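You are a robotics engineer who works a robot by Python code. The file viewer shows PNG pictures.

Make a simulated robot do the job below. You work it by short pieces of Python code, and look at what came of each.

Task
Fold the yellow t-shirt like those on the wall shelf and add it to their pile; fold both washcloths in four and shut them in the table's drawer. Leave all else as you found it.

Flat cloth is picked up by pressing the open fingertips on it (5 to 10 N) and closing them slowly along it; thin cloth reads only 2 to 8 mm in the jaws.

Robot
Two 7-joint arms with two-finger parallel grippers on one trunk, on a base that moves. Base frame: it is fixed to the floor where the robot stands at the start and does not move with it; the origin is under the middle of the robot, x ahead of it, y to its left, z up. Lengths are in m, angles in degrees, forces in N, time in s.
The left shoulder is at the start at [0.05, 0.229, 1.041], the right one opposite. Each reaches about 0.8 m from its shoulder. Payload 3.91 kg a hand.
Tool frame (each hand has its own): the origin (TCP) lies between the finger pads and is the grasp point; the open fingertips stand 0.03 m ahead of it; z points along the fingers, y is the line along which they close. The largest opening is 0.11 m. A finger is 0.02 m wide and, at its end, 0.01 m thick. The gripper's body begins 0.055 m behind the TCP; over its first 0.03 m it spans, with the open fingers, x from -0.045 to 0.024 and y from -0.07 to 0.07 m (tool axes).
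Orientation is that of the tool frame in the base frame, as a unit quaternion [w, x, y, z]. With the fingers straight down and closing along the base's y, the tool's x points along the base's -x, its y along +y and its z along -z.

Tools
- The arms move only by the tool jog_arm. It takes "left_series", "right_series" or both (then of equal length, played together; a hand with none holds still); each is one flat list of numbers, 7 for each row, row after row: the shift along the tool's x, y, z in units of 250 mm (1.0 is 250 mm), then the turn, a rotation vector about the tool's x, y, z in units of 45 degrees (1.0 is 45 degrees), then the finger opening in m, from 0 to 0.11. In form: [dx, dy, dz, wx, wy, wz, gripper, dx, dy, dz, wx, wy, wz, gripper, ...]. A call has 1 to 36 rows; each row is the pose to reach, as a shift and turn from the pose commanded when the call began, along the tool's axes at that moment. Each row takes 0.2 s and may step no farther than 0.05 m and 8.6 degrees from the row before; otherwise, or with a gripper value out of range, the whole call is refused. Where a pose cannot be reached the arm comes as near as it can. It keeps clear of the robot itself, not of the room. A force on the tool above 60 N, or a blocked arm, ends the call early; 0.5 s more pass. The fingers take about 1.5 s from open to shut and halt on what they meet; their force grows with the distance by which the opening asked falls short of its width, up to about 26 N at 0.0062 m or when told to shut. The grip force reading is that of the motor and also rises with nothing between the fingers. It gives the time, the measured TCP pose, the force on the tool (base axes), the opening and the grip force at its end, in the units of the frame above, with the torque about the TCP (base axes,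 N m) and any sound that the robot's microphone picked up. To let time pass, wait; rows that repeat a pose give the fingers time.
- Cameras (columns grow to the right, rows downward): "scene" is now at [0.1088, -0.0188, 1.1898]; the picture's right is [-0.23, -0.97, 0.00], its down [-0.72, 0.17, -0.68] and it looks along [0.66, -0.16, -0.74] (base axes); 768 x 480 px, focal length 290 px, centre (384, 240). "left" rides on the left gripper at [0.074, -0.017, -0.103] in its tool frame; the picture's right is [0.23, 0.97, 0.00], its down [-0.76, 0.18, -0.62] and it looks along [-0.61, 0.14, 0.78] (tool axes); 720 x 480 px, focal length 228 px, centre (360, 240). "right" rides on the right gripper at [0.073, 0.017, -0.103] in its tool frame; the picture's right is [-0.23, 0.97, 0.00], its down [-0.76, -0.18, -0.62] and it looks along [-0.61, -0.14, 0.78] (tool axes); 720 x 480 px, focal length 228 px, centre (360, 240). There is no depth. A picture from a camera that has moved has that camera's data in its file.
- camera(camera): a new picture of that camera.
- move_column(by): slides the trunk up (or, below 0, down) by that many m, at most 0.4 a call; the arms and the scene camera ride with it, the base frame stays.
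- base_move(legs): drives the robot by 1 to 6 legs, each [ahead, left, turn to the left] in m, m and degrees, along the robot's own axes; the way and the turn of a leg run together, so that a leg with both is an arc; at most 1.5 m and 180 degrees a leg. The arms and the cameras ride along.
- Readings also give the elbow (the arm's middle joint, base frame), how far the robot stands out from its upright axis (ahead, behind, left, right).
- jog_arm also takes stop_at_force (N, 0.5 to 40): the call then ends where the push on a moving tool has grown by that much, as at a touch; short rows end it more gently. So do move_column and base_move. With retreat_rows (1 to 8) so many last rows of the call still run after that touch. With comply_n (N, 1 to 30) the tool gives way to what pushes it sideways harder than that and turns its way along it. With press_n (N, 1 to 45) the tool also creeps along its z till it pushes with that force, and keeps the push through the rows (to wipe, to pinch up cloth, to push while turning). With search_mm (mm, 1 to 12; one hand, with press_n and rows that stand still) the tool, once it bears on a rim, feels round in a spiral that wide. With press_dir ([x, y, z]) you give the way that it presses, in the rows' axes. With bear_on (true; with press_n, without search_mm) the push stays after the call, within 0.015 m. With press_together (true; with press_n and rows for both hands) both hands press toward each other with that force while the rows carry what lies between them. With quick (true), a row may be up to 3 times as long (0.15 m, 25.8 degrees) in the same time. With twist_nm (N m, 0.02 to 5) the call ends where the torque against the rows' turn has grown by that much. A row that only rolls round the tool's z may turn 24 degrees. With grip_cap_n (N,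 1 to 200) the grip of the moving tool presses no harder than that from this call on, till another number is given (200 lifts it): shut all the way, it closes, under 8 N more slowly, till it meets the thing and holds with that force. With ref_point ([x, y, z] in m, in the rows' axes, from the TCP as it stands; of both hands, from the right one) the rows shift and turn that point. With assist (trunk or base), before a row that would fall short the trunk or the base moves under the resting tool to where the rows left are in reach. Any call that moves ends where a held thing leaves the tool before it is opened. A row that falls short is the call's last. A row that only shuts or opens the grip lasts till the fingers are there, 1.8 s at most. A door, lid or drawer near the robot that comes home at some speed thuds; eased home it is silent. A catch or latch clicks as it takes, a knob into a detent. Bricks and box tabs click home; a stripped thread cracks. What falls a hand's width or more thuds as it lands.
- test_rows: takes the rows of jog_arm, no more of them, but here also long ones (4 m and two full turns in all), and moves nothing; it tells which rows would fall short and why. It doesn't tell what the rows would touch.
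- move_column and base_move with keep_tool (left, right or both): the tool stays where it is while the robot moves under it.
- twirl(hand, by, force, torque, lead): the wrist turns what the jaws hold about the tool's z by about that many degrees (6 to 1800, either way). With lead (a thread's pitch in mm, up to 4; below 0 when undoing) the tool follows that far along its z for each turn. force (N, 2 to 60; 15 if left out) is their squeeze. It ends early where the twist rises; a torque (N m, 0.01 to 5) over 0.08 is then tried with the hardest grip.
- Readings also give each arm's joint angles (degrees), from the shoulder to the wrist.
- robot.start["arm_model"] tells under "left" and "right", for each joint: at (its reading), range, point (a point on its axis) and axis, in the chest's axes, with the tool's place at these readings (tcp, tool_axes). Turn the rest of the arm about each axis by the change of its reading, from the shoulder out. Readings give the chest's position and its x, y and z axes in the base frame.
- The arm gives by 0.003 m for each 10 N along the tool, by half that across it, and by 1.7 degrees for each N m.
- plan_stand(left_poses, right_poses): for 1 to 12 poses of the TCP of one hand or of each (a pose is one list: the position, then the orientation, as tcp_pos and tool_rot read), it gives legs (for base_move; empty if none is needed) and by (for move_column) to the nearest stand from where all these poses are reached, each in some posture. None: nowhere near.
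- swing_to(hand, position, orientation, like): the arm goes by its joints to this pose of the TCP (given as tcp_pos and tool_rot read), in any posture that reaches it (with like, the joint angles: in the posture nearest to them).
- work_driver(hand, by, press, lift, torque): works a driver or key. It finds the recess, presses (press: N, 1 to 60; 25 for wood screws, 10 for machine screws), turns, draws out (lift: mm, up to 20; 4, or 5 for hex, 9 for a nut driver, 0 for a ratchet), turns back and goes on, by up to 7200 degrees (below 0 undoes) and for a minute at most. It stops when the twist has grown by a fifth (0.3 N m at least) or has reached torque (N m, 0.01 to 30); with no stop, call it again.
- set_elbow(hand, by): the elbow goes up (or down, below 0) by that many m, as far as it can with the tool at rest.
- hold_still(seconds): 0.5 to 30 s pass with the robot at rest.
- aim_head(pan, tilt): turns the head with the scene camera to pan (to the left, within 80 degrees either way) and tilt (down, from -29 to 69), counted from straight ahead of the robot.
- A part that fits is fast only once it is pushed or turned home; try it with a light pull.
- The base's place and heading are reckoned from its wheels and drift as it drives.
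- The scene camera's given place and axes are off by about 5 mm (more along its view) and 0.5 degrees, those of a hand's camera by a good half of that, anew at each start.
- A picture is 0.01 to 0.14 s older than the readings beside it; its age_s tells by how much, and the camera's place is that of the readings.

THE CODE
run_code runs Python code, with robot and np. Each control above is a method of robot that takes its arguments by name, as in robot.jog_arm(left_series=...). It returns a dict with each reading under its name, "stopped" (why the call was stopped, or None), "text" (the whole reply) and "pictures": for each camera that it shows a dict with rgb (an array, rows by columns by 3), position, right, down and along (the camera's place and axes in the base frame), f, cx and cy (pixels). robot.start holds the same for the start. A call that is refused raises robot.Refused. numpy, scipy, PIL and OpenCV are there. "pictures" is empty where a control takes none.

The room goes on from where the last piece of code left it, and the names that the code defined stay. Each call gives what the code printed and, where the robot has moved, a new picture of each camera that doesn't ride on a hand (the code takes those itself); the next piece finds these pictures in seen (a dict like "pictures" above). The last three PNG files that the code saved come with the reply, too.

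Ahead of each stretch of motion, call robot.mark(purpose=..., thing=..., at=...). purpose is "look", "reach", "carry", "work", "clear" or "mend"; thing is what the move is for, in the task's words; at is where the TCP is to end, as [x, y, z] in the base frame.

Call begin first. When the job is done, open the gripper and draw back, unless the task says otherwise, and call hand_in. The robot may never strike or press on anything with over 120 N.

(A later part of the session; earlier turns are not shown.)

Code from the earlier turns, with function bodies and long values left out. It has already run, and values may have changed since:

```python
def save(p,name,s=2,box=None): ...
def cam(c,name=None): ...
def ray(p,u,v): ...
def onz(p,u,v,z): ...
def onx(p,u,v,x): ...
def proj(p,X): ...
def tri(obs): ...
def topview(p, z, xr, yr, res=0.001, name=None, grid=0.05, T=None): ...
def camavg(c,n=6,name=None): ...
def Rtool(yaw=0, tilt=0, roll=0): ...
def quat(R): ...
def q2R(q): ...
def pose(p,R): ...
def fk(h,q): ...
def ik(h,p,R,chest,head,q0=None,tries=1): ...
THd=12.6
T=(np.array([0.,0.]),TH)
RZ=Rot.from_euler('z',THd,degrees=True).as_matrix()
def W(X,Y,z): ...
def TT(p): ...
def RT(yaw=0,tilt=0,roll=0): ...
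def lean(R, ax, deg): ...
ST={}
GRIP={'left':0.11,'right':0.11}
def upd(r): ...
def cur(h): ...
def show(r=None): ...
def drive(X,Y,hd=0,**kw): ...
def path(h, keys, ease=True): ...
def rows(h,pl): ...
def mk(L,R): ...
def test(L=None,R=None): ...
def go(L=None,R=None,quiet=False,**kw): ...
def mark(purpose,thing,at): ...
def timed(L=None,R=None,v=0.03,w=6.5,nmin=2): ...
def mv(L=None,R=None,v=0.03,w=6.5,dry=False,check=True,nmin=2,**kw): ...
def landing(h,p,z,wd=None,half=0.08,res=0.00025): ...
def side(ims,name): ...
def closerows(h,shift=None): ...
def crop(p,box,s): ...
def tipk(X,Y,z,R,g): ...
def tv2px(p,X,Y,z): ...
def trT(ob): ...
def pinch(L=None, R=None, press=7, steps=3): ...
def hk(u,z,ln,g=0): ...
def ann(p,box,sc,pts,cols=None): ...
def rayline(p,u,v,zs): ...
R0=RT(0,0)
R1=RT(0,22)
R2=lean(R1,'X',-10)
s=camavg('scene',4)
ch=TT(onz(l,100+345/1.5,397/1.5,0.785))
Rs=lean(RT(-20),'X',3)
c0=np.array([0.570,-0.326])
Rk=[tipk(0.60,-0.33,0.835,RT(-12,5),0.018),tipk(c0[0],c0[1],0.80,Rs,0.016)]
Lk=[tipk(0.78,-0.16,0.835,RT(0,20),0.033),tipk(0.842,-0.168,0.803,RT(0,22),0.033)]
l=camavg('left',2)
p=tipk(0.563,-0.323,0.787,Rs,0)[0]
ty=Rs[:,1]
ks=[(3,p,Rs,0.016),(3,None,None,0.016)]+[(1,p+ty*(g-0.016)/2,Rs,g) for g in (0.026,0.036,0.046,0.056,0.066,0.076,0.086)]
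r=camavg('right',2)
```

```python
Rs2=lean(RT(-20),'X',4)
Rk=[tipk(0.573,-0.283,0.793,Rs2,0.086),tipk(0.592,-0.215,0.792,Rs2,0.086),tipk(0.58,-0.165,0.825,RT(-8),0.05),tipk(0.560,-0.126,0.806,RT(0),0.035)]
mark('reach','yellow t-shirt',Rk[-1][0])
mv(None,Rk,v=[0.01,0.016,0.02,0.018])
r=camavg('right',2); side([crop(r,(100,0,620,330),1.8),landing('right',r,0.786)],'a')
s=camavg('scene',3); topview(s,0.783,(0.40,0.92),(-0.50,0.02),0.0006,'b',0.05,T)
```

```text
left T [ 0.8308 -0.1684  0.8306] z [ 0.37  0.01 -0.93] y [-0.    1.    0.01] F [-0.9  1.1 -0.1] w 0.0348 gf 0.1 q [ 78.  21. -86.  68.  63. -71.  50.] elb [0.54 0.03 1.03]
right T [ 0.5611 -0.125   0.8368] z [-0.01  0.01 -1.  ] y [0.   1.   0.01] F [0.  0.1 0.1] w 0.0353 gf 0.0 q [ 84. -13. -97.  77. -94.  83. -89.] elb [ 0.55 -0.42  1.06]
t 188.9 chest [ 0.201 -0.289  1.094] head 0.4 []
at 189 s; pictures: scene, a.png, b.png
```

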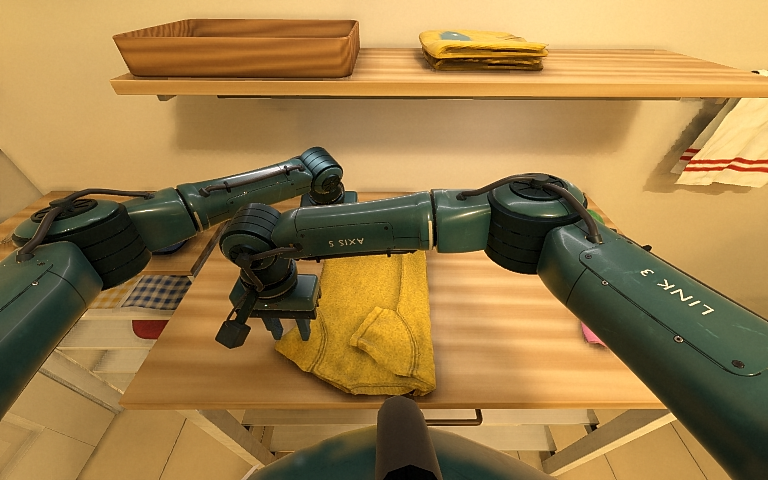

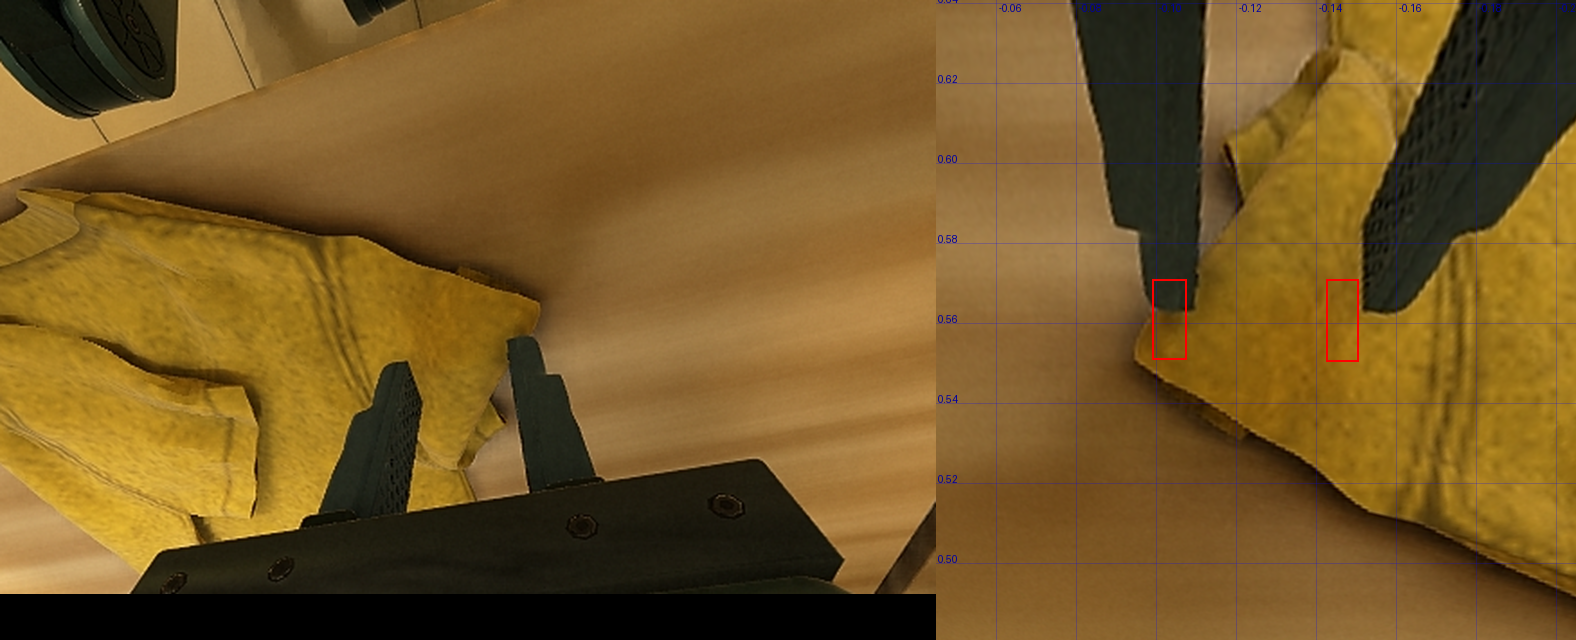

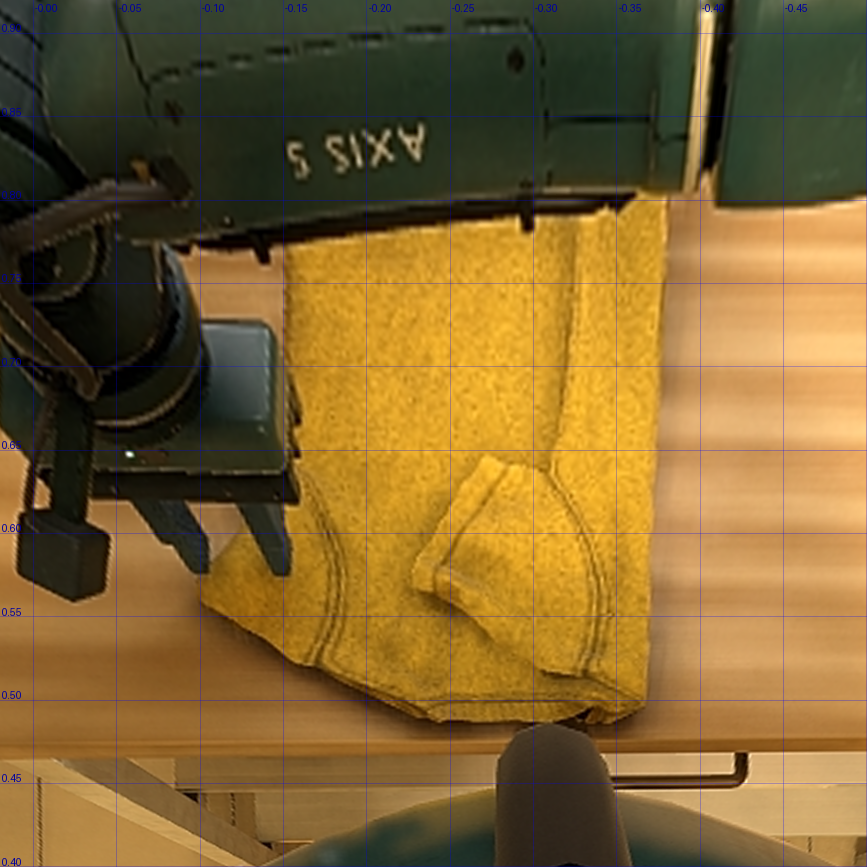

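```python
pinch((tipk(0.845,-0.172,0.786,R1,0)[0],R1,[0,-0.014,0]),(W(0.554,-0.123,0.818),R0,[0,-0.015,0]),press=6)
l=camavg('left',2); r=camavg('right',2); side([crop(l,(200,40,520,300),2.3),crop(r,(200,40,520,300),2.3)],'a')
def tipT(h):
    p,R_=cur(h); return TT(p+0.03*R_[:,2])
print(tipT('left'),tipT('right'))
```

```text
left T [ 0.8365 -0.1728  0.8117] z [ 0.38 -0.01 -0.93] y [ 0.01  1.   -0.01] F [-0.9  0.7  6.8] w 0.0317 gf 0.1 q [ 76.  19. -86.  64.  62. -68.  49.] elb [0.54 0.02 1.02]
right T [ 0.554  -0.1233  0.8142] z [ 0.01  0.01 -1.  ] y [0.   1.   0.01] F [ 0.7 -0.5  5.2] w 0.0353 gf 0.0 q [ 82. -14. -99.  77. -96.  81. -87.] elb [ 0.55 -0.42  1.05]
t 190.5 chest [ 0.201 -0.289  1.094] head 0.4 []
left T [ 0.8367 -0.1857  0.8119] z [ 0.38 -0.   -0.93] y [ 0.  1. -0.] F [-1.2  2.3  7.1] w 0.0041 gf 26.1 q [ 76.  17. -86.  63.  62. -69.  49.] elb [0.54 0.01 1.02]
right T [ 0.5527 -0.1369  0.8139] z [ 0.01  0.01 -1.  ] y [-0.    1.    0.01] F [-0.2  1.9  6.2] w 0.0043 gf 26.0 q [ 83. -11. -99.  80. -96.  81. -87.] elb [ 0.55 -0.43  1.05]
t 192.3 chest [ 0.2   -0.289  1.094] head 0.4 []
[ 0.8481 -0.1858  0.7841] [ 0.5529 -0.1367  0.7839]
at 192 s; pictures: scene, a.png
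```

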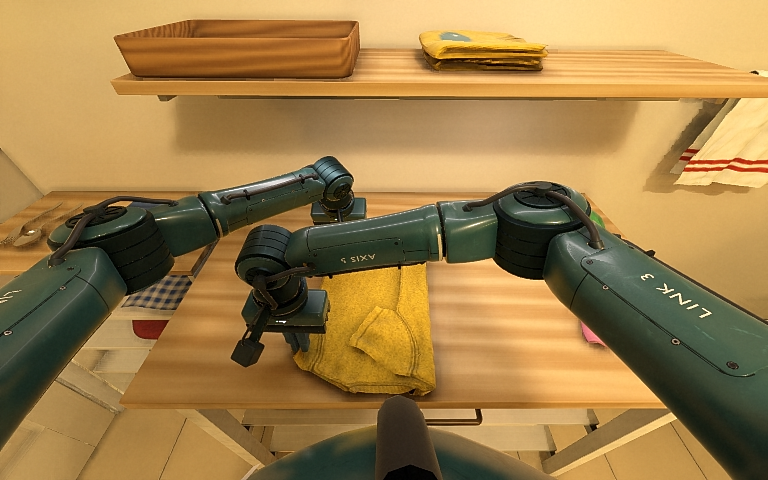

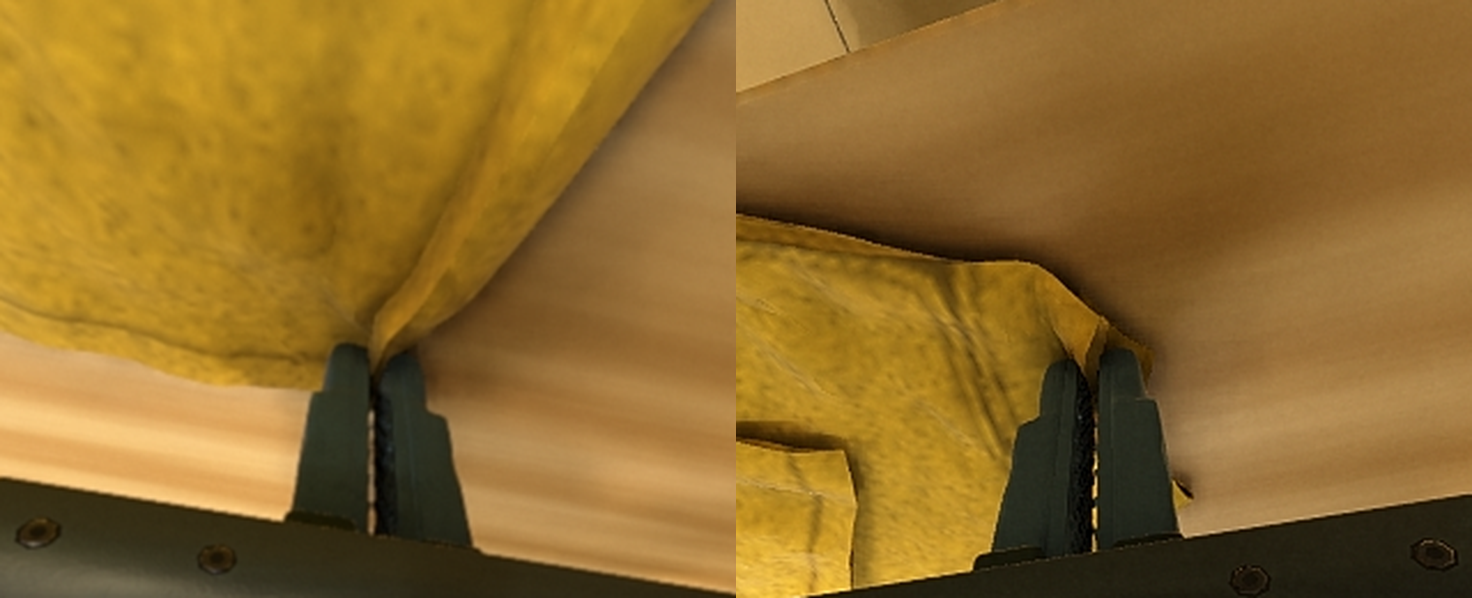

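```python
R3=RT(0,36)
Rk=[tipk(0.553,-0.153,0.813,lean(R0,'X',8),0),tipk(0.552,-0.202,0.840,lean(R0,'X',20),0),tipk(0.551,-0.245,0.828,lean(R0,'X',33),0),tipk(0.550,-0.265,0.804,lean(R0,'X',42),0)]
Lk=[tipk(0.848,-0.193,0.799,lean(RT(0,26),'X',4),0),tipk(0.848,-0.213,0.808,lean(RT(0,30),'X',11),0),tipk(0.848,-0.233,0.803,lean(RT(0,34),'X',18),0),tipk(0.848,-0.243,0.794,lean(R3,'X',23),0)]
mark('work','yellow t-shirt',Rk[-1][0])
mv(Lk,Rk,v=0.016)
s=camavg('scene',3); topview(s,0.783,(0.40,0.92),(-0.50,-0.05),0.0006,'a',0.05,T)
l=camavg('left',2); r=camavg('right',2); side([crop(l,(100,0,620,330),1.5),crop(r,(100,0,620,330),1.5)],'b')
```

```text
left T [ 0.8294 -0.2523  0.8138] z [ 0.59  0.32 -0.74] y [-0.    0.92  0.39] F [-0.9  2.5  3.9] w 0.0041 gf 25.7 q [ 78.   1. -98.  59.  41. -79.  62.] elb [ 0.55 -0.07  1.03]
right T [ 0.5504 -0.2868  0.8241] z [ 0.    0.67 -0.75] y [0.   0.75 0.67] F [0.4 0.1 0.1] w 0.0038 gf 25.9 q [  68.   41.  -91.  120. -103.   44. -103.] elb [ 0.48 -0.7   1.  ]
t 195.7 chest [ 0.201 -0.289  1.094] head 0.4 []
at 196 s; pictures: scene, a.png, b.png
```

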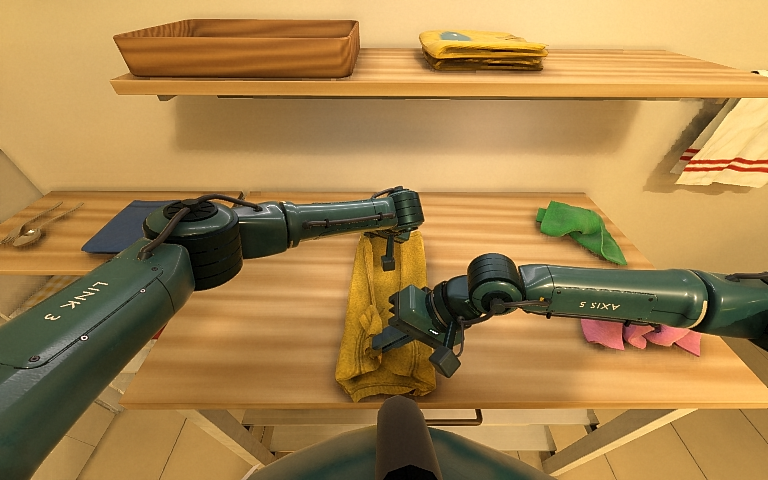

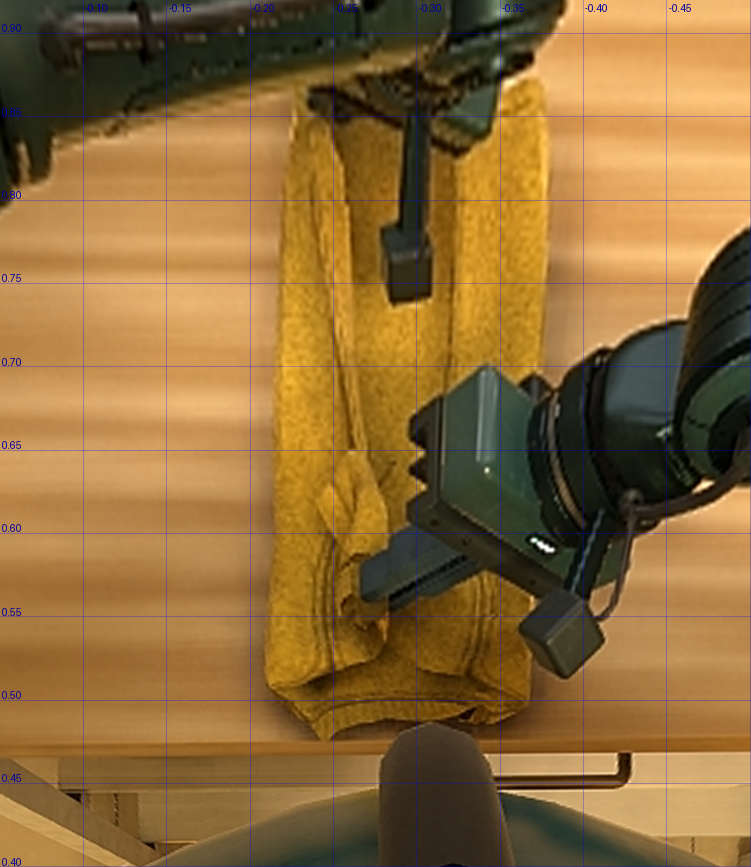

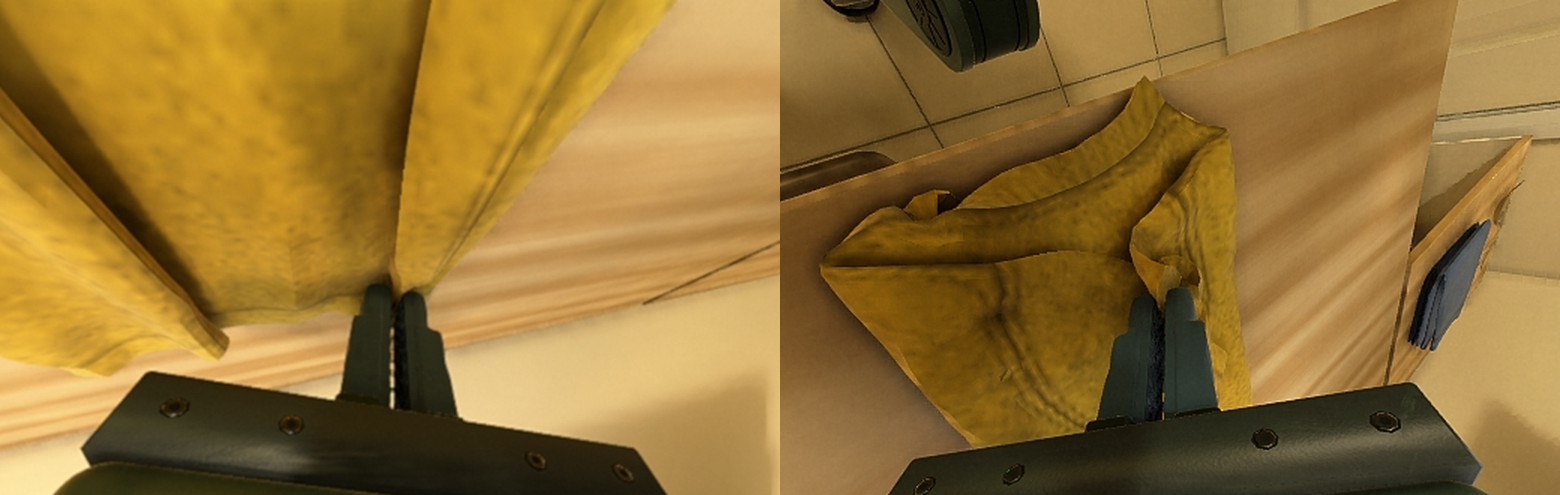

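```python
Rk=[tipk(0.551,-0.268,0.802,lean(R0,'X',30),0.02),tipk(0.554,-0.280,0.796,lean(R0,'X',8),0.02),tipk(0.558,-0.325,0.795,R0,0.02),tipk(0.56,-0.34,0.84,RT(0,4),0.02)]
Lk=[tipk(0.848,-0.247,0.797,lean(RT(0,32),'X',15),0.02),tipk(0.846,-0.258,0.793,lean(RT(0,30),'X',4),0.02),tipk(0.845,-0.288,0.793,RT(0,28),0.02),tipk(0.81,-0.28,0.835,RT(0,24),0.03)]
mark('clear','yellow t-shirt',Rk[-1][0])
mv(Lk,Rk,v=[0.014,0.014,0.014,0.02],nmin=3)
s=camavg('scene',3); topview(s,0.783,(0.40,0.92),(-0.50,-0.05),0.0006,'a',0.05,T)
l=camavg('left',2); r=camavg('right',2); side([crop(l,(100,0,620,330),1.5),crop(r,(100,0,620,330),1.5)],'b')
```

```text
left T [ 0.7978 -0.2788  0.8608] z [ 0.41 -0.   -0.91] y [ 0.01  1.   -0.  ] F [-0.5  1.  -0.7] w 0.0298 gf 0.0 q [ 80.   9. -85.  70.  58. -78.  62.] elb [ 0.55 -0.03  1.04]
right T [ 0.5576 -0.3402  0.8701] z [ 0.07  0.   -1.  ] y [-0.  1.  0.] F [0.  0.1 0. ] w 0.0202 gf 0.0 q [ 90.  27. -97. 119. -97.  84. -87.] elb [ 0.54 -0.64  1.09]
t 198.9 chest [ 0.201 -0.289  1.094] head 0.4 []
at 199 s; pictures: scene, a.png, b.png
```

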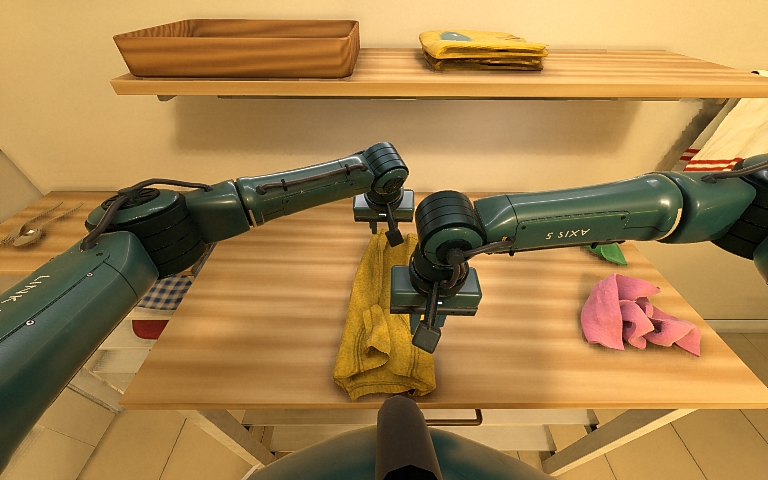

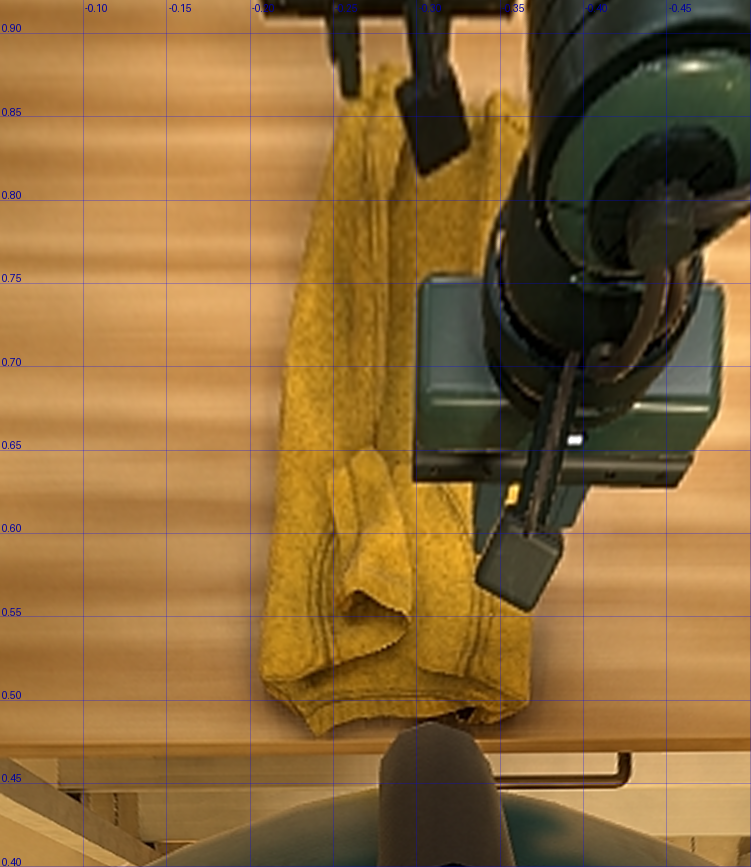

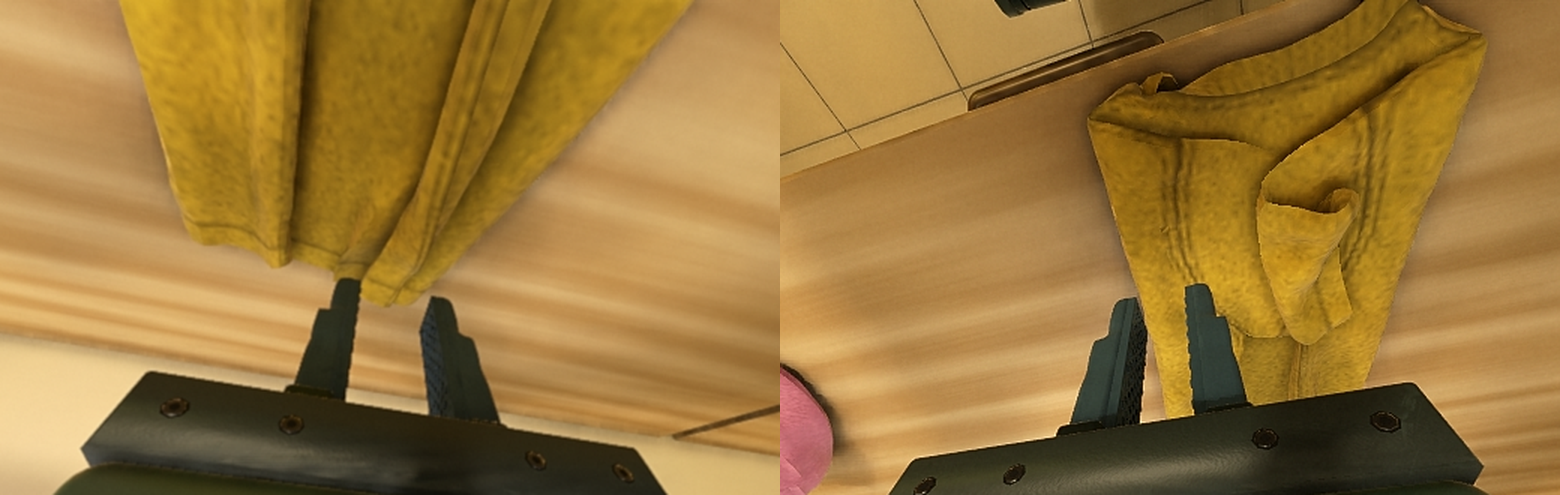

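```python
topview(l,0.786,(0.70,0.90),(-0.42,-0.18),0.0003,'a',0.02,T)
topview(r,0.794,(0.46,0.68),(-0.40,-0.18),0.0003,'b',0.02,T)
```

```text
at 199 s; pictures: a.png, b.png
```

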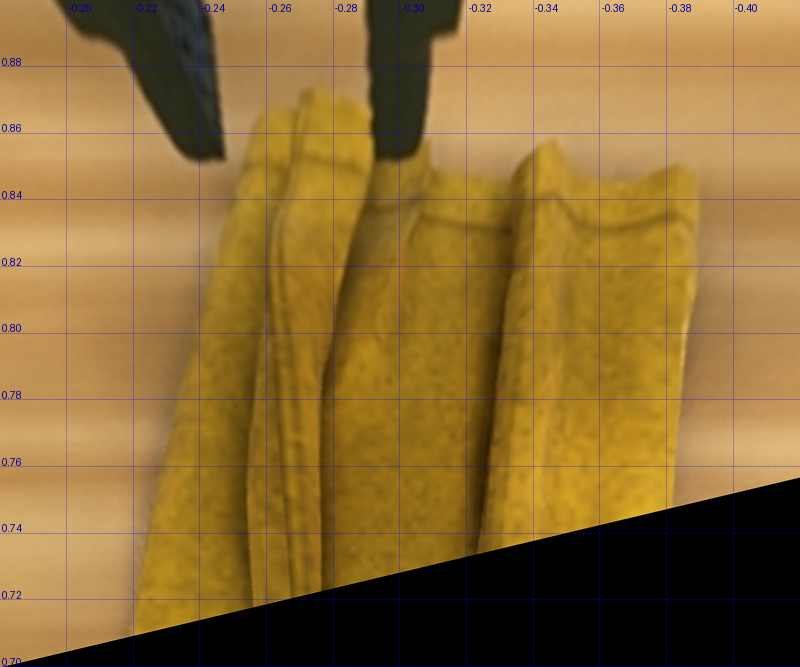

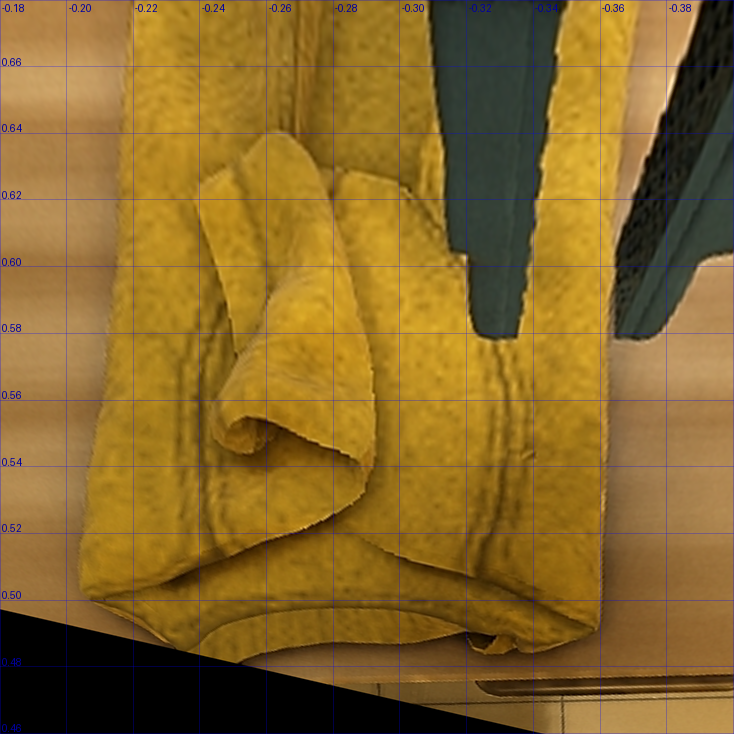

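```python
Rs=lean(RT(0),'X',-4); Rh=RT(0,22)
mark('work','yellow t-shirt',W(0.565,-0.287,0.818))
mv([tipk(0.835,-0.306,0.80,Rh,0.08)],[tipk(0.566,-0.241,0.812,Rs,0.018)],v=0.02)
pr=tipk(0.566,-0.241,0.789,Rs,0)[0]; pl=tipk(0.835,-0.306,0.786,Rh,0)[0]
gr=np.linspace(0.018,0.105,10)[1:]; gl=np.linspace(0.08,0.107,10)[1:]
go([(3,pl,Rh,0.08),(3,None,None,0.08)]+[(1,pl+Rh[:,1]*(g-0.08)/2,Rh,g) for g in gl],
   [(3,pr,Rs,0.018),(3,None,None,0.018)]+[(1,pr-Rs[:,1]*(g-0.018)/2,Rs,g) for g in gr],press_n=4)
l=camavg('left',2); r=camavg('right',2); side([crop(l,(100,0,620,330),1.5),crop(r,(100,0,620,330),1.5)],'b')
```

```text
left T [ 0.8239 -0.3069  0.8274] z [ 0.37 -0.   -0.93] y [ 0.  1. -0.] F [-0.4  0.8 -0.8] w 0.0802 gf 0.1 q [ 77.  -1. -85.  51.  59. -73.  55.] elb [ 0.55 -0.08  1.03]
right T [ 0.5663 -0.2381  0.8419] z [-0.   -0.07 -1.  ] y [-0.    1.   -0.07] F [0.2 0.2 0.1] w 0.017 gf 0.1 q [ 87.   5. -98.  97. -94.  86. -87.] elb [ 0.56 -0.52  1.07]
t 200.5 chest [ 0.201 -0.289  1.094] head 0.4 []
left T [ 0.8247 -0.2936  0.8137] z [ 0.38 -0.   -0.93] y [ 0.  1. -0.] F [-0.5 -0.1  2.6] w 0.1073 gf 0.1 q [ 76.   1. -85.  52.  58. -72.  55.] elb [ 0.55 -0.07  1.02]
right T [ 0.5658 -0.2817  0.8185] z [ 0.   -0.06 -1.  ] y [ 0.01  1.   -0.06] F [0.  1.1 2.8] w 0.1054 gf 0.9 q [  85.   13. -101.  104.  -98.   83.  -87.] elb [ 0.56 -0.56  1.06]
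t 204.0 chest [ 0.201 -0.289  1.094] head 0.4 []
at 205 s; pictures: scene, b.png
```

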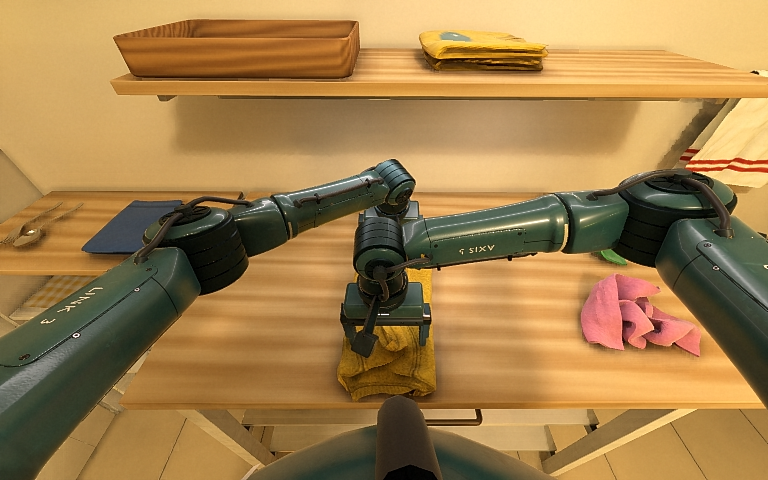

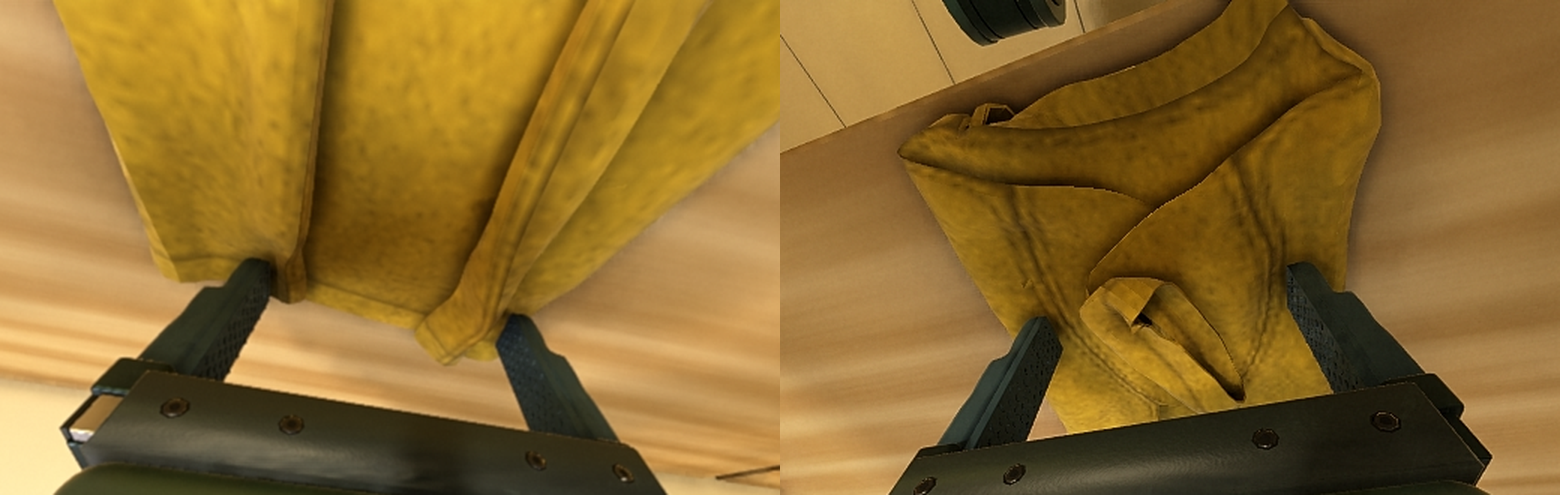

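```python
pl,Rl_=cur('left'); pr,Rr_=cur('right')
mark('work','yellow t-shirt',pr+W(-0.066,0,0))
go([(8,pl+W(-0.066,0,0),Rl_,GRIP['left'])],[(8,pr+W(-0.066,0,0),Rr_,GRIP['right'])],press_n=4)
pr,Rr_=cur('right')
Rk=[(pr+W(0.008,-0.006,0.008),Rr_,None),(pr+W(0.012,-0.10,0.008),Rr_,None),(pr+W(-0.01,-0.135,0.05),RT(0,8),0.08)]
mv(None,Rk,v=[0.008,0.018,0.02])
s=camavg('scene',3); save(s,'a',4,(290,220,510,440))
r=camavg('right',2); save(r,'b',1.5)
```

```text
left T [ 0.7642 -0.2939  0.8133] z [ 0.39 -0.   -0.92] y [-0.  1. -0.] F [ 3.7  1.  13.5] w 0.1073 gf 0.0 q [ 74.   9. -86.  74.  53. -78.  68.] elb [ 0.55 -0.03  1.01]
right T [ 0.5    -0.283   0.8183] z [ 0.01 -0.06 -1.  ] y [ 0.01  1.   -0.06] F [1.9 0.1 4.6] w 0.1051 gf 0.2 q [  84.   12. -102.  116. -100.   84.  -74.] elb [ 0.56 -0.56  1.06]
t 206.6 chest [ 0.201 -0.289  1.094] head 0.4 []
left T [ 0.7636 -0.2939  0.8135] z [ 0.39 -0.   -0.92] y [-0.  1. -0.] F [ 3.   0.1 13.4] w 0.1073 gf 0.1 q [ 74.   9. -86.  74.  53. -78.  68.] elb [ 0.55 -0.03  1.01]
right T [ 0.4902 -0.4174  0.8689] z [ 0.14 -0.01 -0.99] y [-0.    1.   -0.01] F [-0.1  0.   0. ] w 0.0804 gf 0.1 q [  92.   43. -101.  142. -105.   85.  -80.] elb [ 0.5  -0.71  1.1 ]
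t 209.6 chest [ 0.201 -0.289  1.094] head 0.4 []
at 210 s; pictures: scene, a.png, b.png
```

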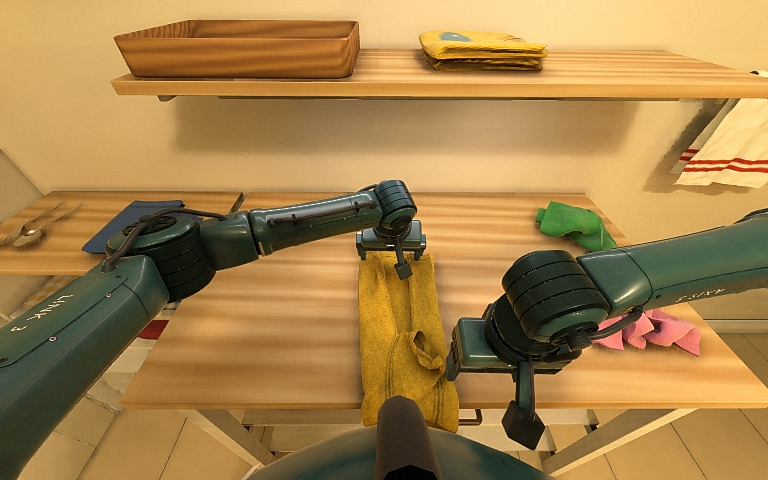

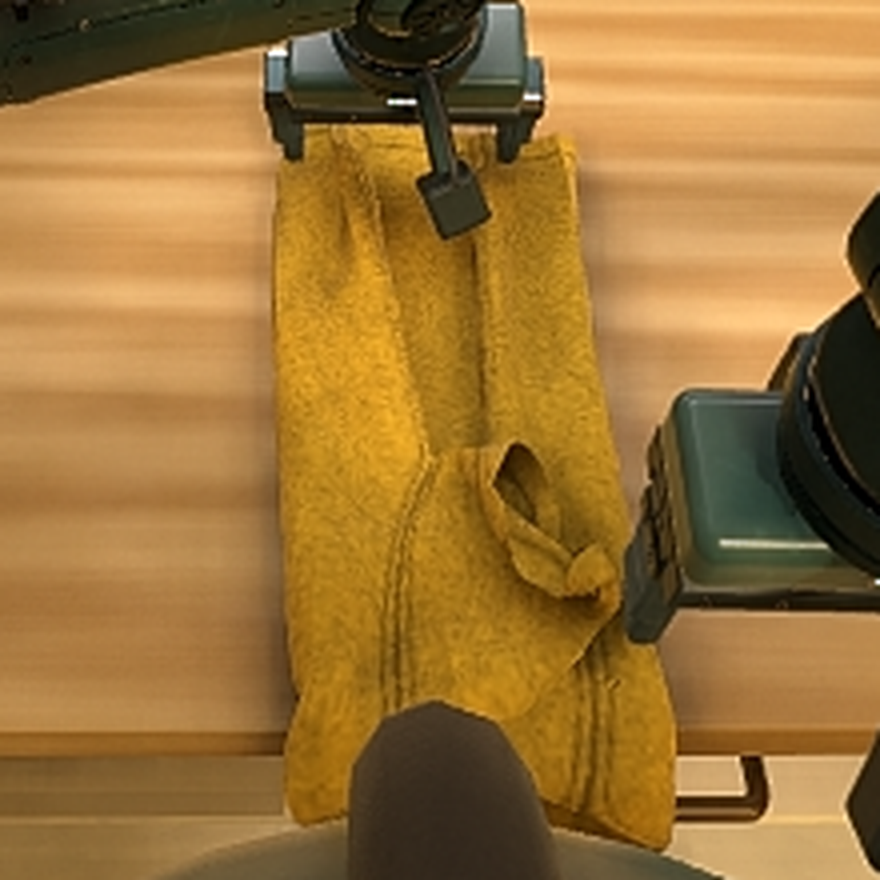

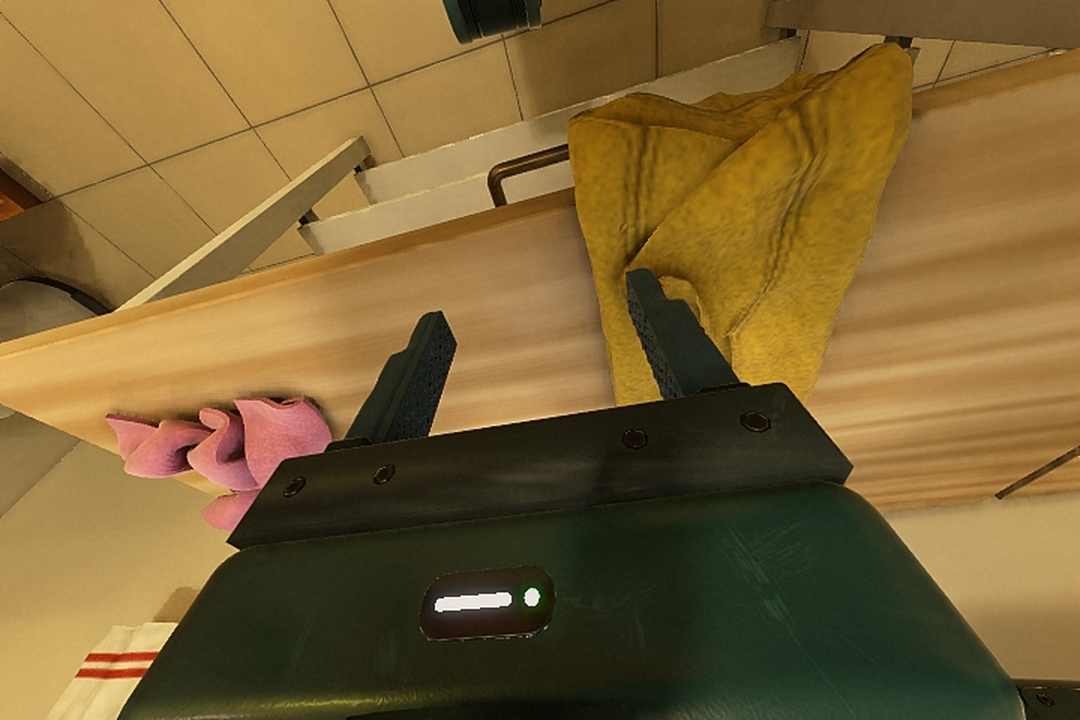

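```python
pl,Rl_=cur('left')
mark('reach','yellow t-shirt',W(0.40,-0.26,0.79))
mv([(pl+W(-0.005,0,0.02),Rl_,0.105),(pl+W(-0.07,0.10,0.07),RT(-20,20),0.06)],None,v=[0.012,0.03])
r=drive(0.02,-0.315,0.2); show(r)
s=camavg('scene',4); topview(s,0.783,(0.36,0.86),(-0.50,-0.1),0.0005,'a',0.02,T)
```

```text
left T [ 0.6923 -0.1931  0.877 ] z [ 0.31 -0.11 -0.95] y [0.34 0.94 0.  ] F [ 0.1  0.7 -0.6] w 0.0605 gf 0.0 q [ 77.  34. -81. 105.  66. -82.  50.] elb [0.51 0.1  1.04]
right T [ 0.4901 -0.4176  0.868 ] z [ 0.13 -0.01 -0.99] y [-0.    1.   -0.01] F [-0.  -0.1  0. ] w 0.0804 gf 0.2 q [  92.   43. -101.  142. -105.   85.  -80.] elb [ 0.5  -0.71  1.1 ]
t 211.8 chest [ 0.201 -0.289  1.094] head 0.4 []
left T [ 0.5095 -0.2197  0.8771] z [ 0.31 -0.11 -0.95] y [0.34 0.94 0.  ] F [-0.3  0.6 -0.3] w 0.0605 gf 0.1 q [ 77.  34. -81. 105.  66. -82.  50.] elb [0.33 0.07 1.04]
right T [ 0.3064 -0.4436  0.8679] z [ 0.13 -0.01 -0.99] y [-0.    1.   -0.01] F [-0.  -0.1  0.2] w 0.0804 gf 0.1 q [  92.   43. -101.  142. -105.   85.  -80.] elb [ 0.31 -0.74  1.1 ]
t 213.6 chest [ 0.018 -0.315  1.094] head 0.3 []
at 214 s; pictures: scene, a.png
```

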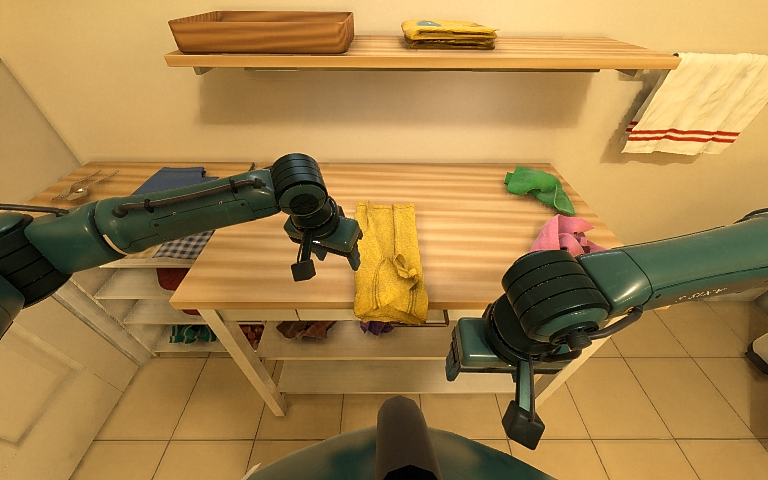

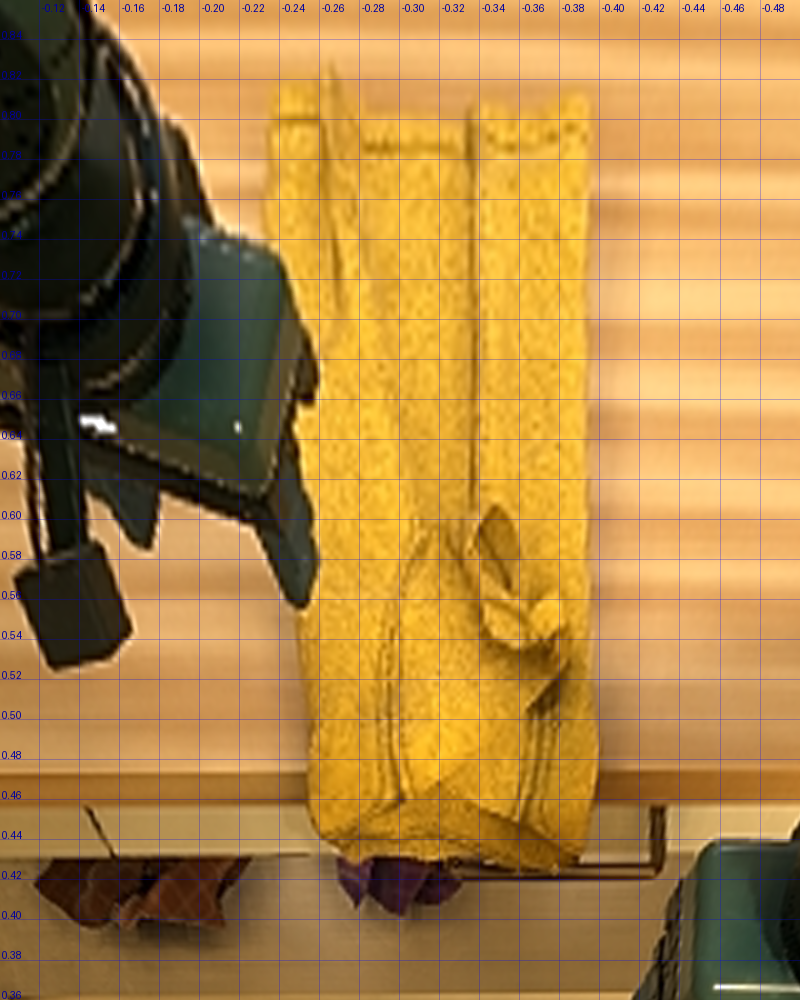

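```python
def CL(pitch,splay=20): return lean(lean(RT(-90),'X',-splay),'Y',-pitch)
def CR(pitch,splay=22): return lean(lean(RT(-90),'X',splay),'Y',-pitch)
Lk=[tipk(0.43,-0.19,0.85,lean(lean(RT(-55),'X',-12),'Y',-48),0.06),tipk(0.385,-0.24,0.776,CL(80),0.06)]
Rk=[tipk(0.37,-0.44,0.82,lean(lean(RT(-45),'X',12),'Y',-42),0.06),tipk(0.385,-0.41,0.776,CR(80),0.06)]
mv(Lk,Rk,dry=True,w=7)
ch=np.array(ST['chest position'])
for h,k in(('left',Lk),('right',Rk)):
    q=ST[h+'_joint angles']
    for kk in k:
        e,q,pts=ik(h,kk[0],kk[1],ch,THd+0.3,q); print(h,round(e,2),np.round(q),np.round(TT(pts[3]),2),np.round(TT(pts[5]),2))
```

```text
NOT RUN: right hand would fall short: row 3, 4, 5, 6, 7, 8, 9, 10, 11, 12, 13, 14, 15, 16 (row 3: joint 4 at its end (1 is at the shoulder); short by 0.002 m and 3.0 degrees; another posture of the arm reaches the last pose; with assist the robot looks for a place from which the rows are in reach)
left 0.25 [  84.   52. -111.  142.   17.  -72.   47.] [0.27 0.15 1.07] [ 0.27 -0.14  0.99]
left 0.0 [  65.   30. -139.  126.  -47.  -96.   32.] [0.31 0.06 0.97] [ 0.18 -0.16  0.81]
right 3.33 [  99.   38. -134.  142. -162.   69.  -12.] [ 0.32 -0.72  1.12] [ 0.26 -0.47  0.97]
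right 0.0 [ -37.   10.  -16.  127. -162.    9. -107.] [-0.1  -0.59  0.84] [ 0.18 -0.49  0.81]
at 214 s; pictures: scene
```

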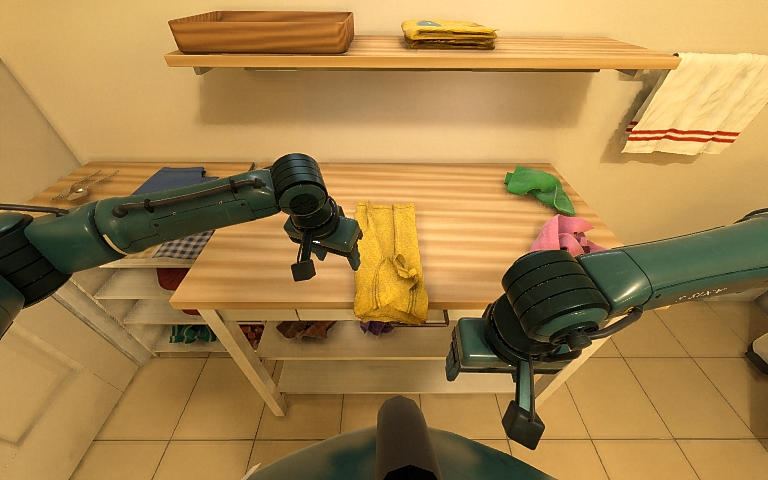

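```python
def CR(pitch,splay=20): return lean(lean(RT(90),'X',splay),'Y',-pitch)
ch=np.array(ST['chest position'])
pR=tipk(0.385,-0.41,0.776,CR(80),0.06)
for seed in ([65,30,-139,126,-47,-96,-32],[20,40,-90,125,-20,-70,0],[0,35,-60,120,-20,-45,-20]):
    e,q,pts=ik('right',pR[0],pR[1],ch,THd+0.3,seed); print(round(e,2),np.round(q),np.round(TT(pts[3]),2),np.round(TT(pts[5]),2))
def fkT(h,q):
    ca=np.array(ST['chest axes']).T; c=np.array(ST['chest position']); p,R_,pts=fk(h,q)
    return TT(c+ca@(p+0.03*R_[:,2])),[TT(c+ca@x) for x in pts],RZ.T@ca@R_
e,qR,pts=ik('right',pR[0],pR[1],ch,THd+0.3,[20,40,-90,125,-20,-70,0])
q0=np.array(ST['right_joint angles'])
for f in np.linspace(0,1,9):
    t,pts,_=fkT('right',q0+(qR-q0)*f); print(round(f,2),np.round(t,2),np.round(pts[3],2),np.round(pts[5],2))
```

```text
0.0 [  58.   41. -131.  127.  -55.  -87.   28.] [ 0.27 -0.74  0.95] [ 0.18 -0.49  0.81]
0.0 [ 24.  51. -92. 127. -63. -64.  14.] [ 0.15 -0.77  0.9 ] [ 0.18 -0.49  0.81]
0.0 [ -8.  45. -56. 127. -67. -44.   3.] [ 0.05 -0.75  0.86] [ 0.18 -0.49  0.81]
0.0 [ 0.31 -0.44  0.84] [ 0.31 -0.74  1.1 ] [ 0.28 -0.44  1.06]
0.12 [ 0.26 -0.38  0.82] [ 0.31 -0.74  1.06] [ 0.29 -0.44  1.03]
0.25 [ 0.22 -0.32  0.83] [ 0.29 -0.75  1.03] [ 0.29 -0.45  1.  ]
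0.38 [ 0.22 -0.27  0.86] [ 0.28 -0.75  1.  ] [ 0.28 -0.45  0.96]
0.5 [ 0.24 -0.24  0.88] [ 0.26 -0.76  0.97] [ 0.27 -0.46  0.93]
0.62 [ 0.29 -0.25  0.89] [ 0.24 -0.76  0.95] [ 0.26 -0.46  0.9 ]
0.75 [ 0.34 -0.28  0.87] [ 0.21 -0.76  0.93] [ 0.24 -0.47  0.87]
0.88 [ 0.38 -0.33  0.83] [ 0.18 -0.77  0.91] [ 0.21 -0.48  0.84]
1.0 [ 0.39 -0.41  0.78] [ 0.15 -0.77  0.9 ] [ 0.18 -0.49  0.81]
at 214 s; pictures: none, as the robot has not moved
```

```python
def swing(h,p,R_,like=None):
    kw=dict(hand=h,position=[float(v) for v in p],orientation=quat(R_))
    if like is not None: kw['like']=[float(v) for v in like]
    r=upd(robot.swing_to(**kw)); show(r); return r
mark('reach','yellow t-shirt',pR[0])
swing('right',pR[0],pR[1],qR)
Lk=[tipk(0.44,-0.18,0.845,lean(lean(RT(-55),'X',-12),'Y',-48),0.06),tipk(0.385,-0.24,0.776,CL(80),0.06)]
Rk=[(pR[0],pR[1],0.07),(pR[0],pR[1],0.06)]
mv(Lk,Rk,w=7)
l=camavg('left',3); r=camavg('right',3); save(l,'a',2,(60,0,660,340)); save(r,'b',2,(60,0,660,340))
```

```text
left T [ 0.5091 -0.2199  0.8767] z [ 0.31 -0.11 -0.95] y [0.34 0.94 0.  ] F [-0.1  0.6 -0.7] w 0.0605 gf 0.0 q [ 77.  34. -82. 105.  66. -82.  50.] elb [0.33 0.07 1.04]
right T [ 0.3568 -0.4209  0.7806] z [ 0.93  0.34 -0.16] y [-0.17 -0.   -0.98] F [0.  0.6 0.2] w 0.0804 gf 0.0 q [ 20.  51. -88. 127. -64. -62.  13.] elb [ 0.14 -0.77  0.9 ]
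t 217.5 chest [ 0.018 -0.315  1.095] head 0.3 []
left T [ 0.3586 -0.229   0.7812] z [ 0.93 -0.34 -0.16] y [ 0.17 -0.    0.99] F [ 1.3  2.4 -2.8] w 0.0605 gf 0.0 q [  52.   40. -124.  125.  -54.  -84.   23.] elb [0.26 0.1  0.93]
right T [ 0.357  -0.4198  0.7812] z [ 0.93  0.34 -0.16] y [-0.17 -0.   -0.98] F [-0.1  0.4  0.2] w 0.0605 gf 0.1 q [ 20.  51. -88. 127. -64. -62.  13.] elb [ 0.14 -0.77  0.9 ]
t 221.9 chest [ 0.018 -0.314  1.095] head 0.3 []
at 222 s; pictures: scene, a.png, b.png
```

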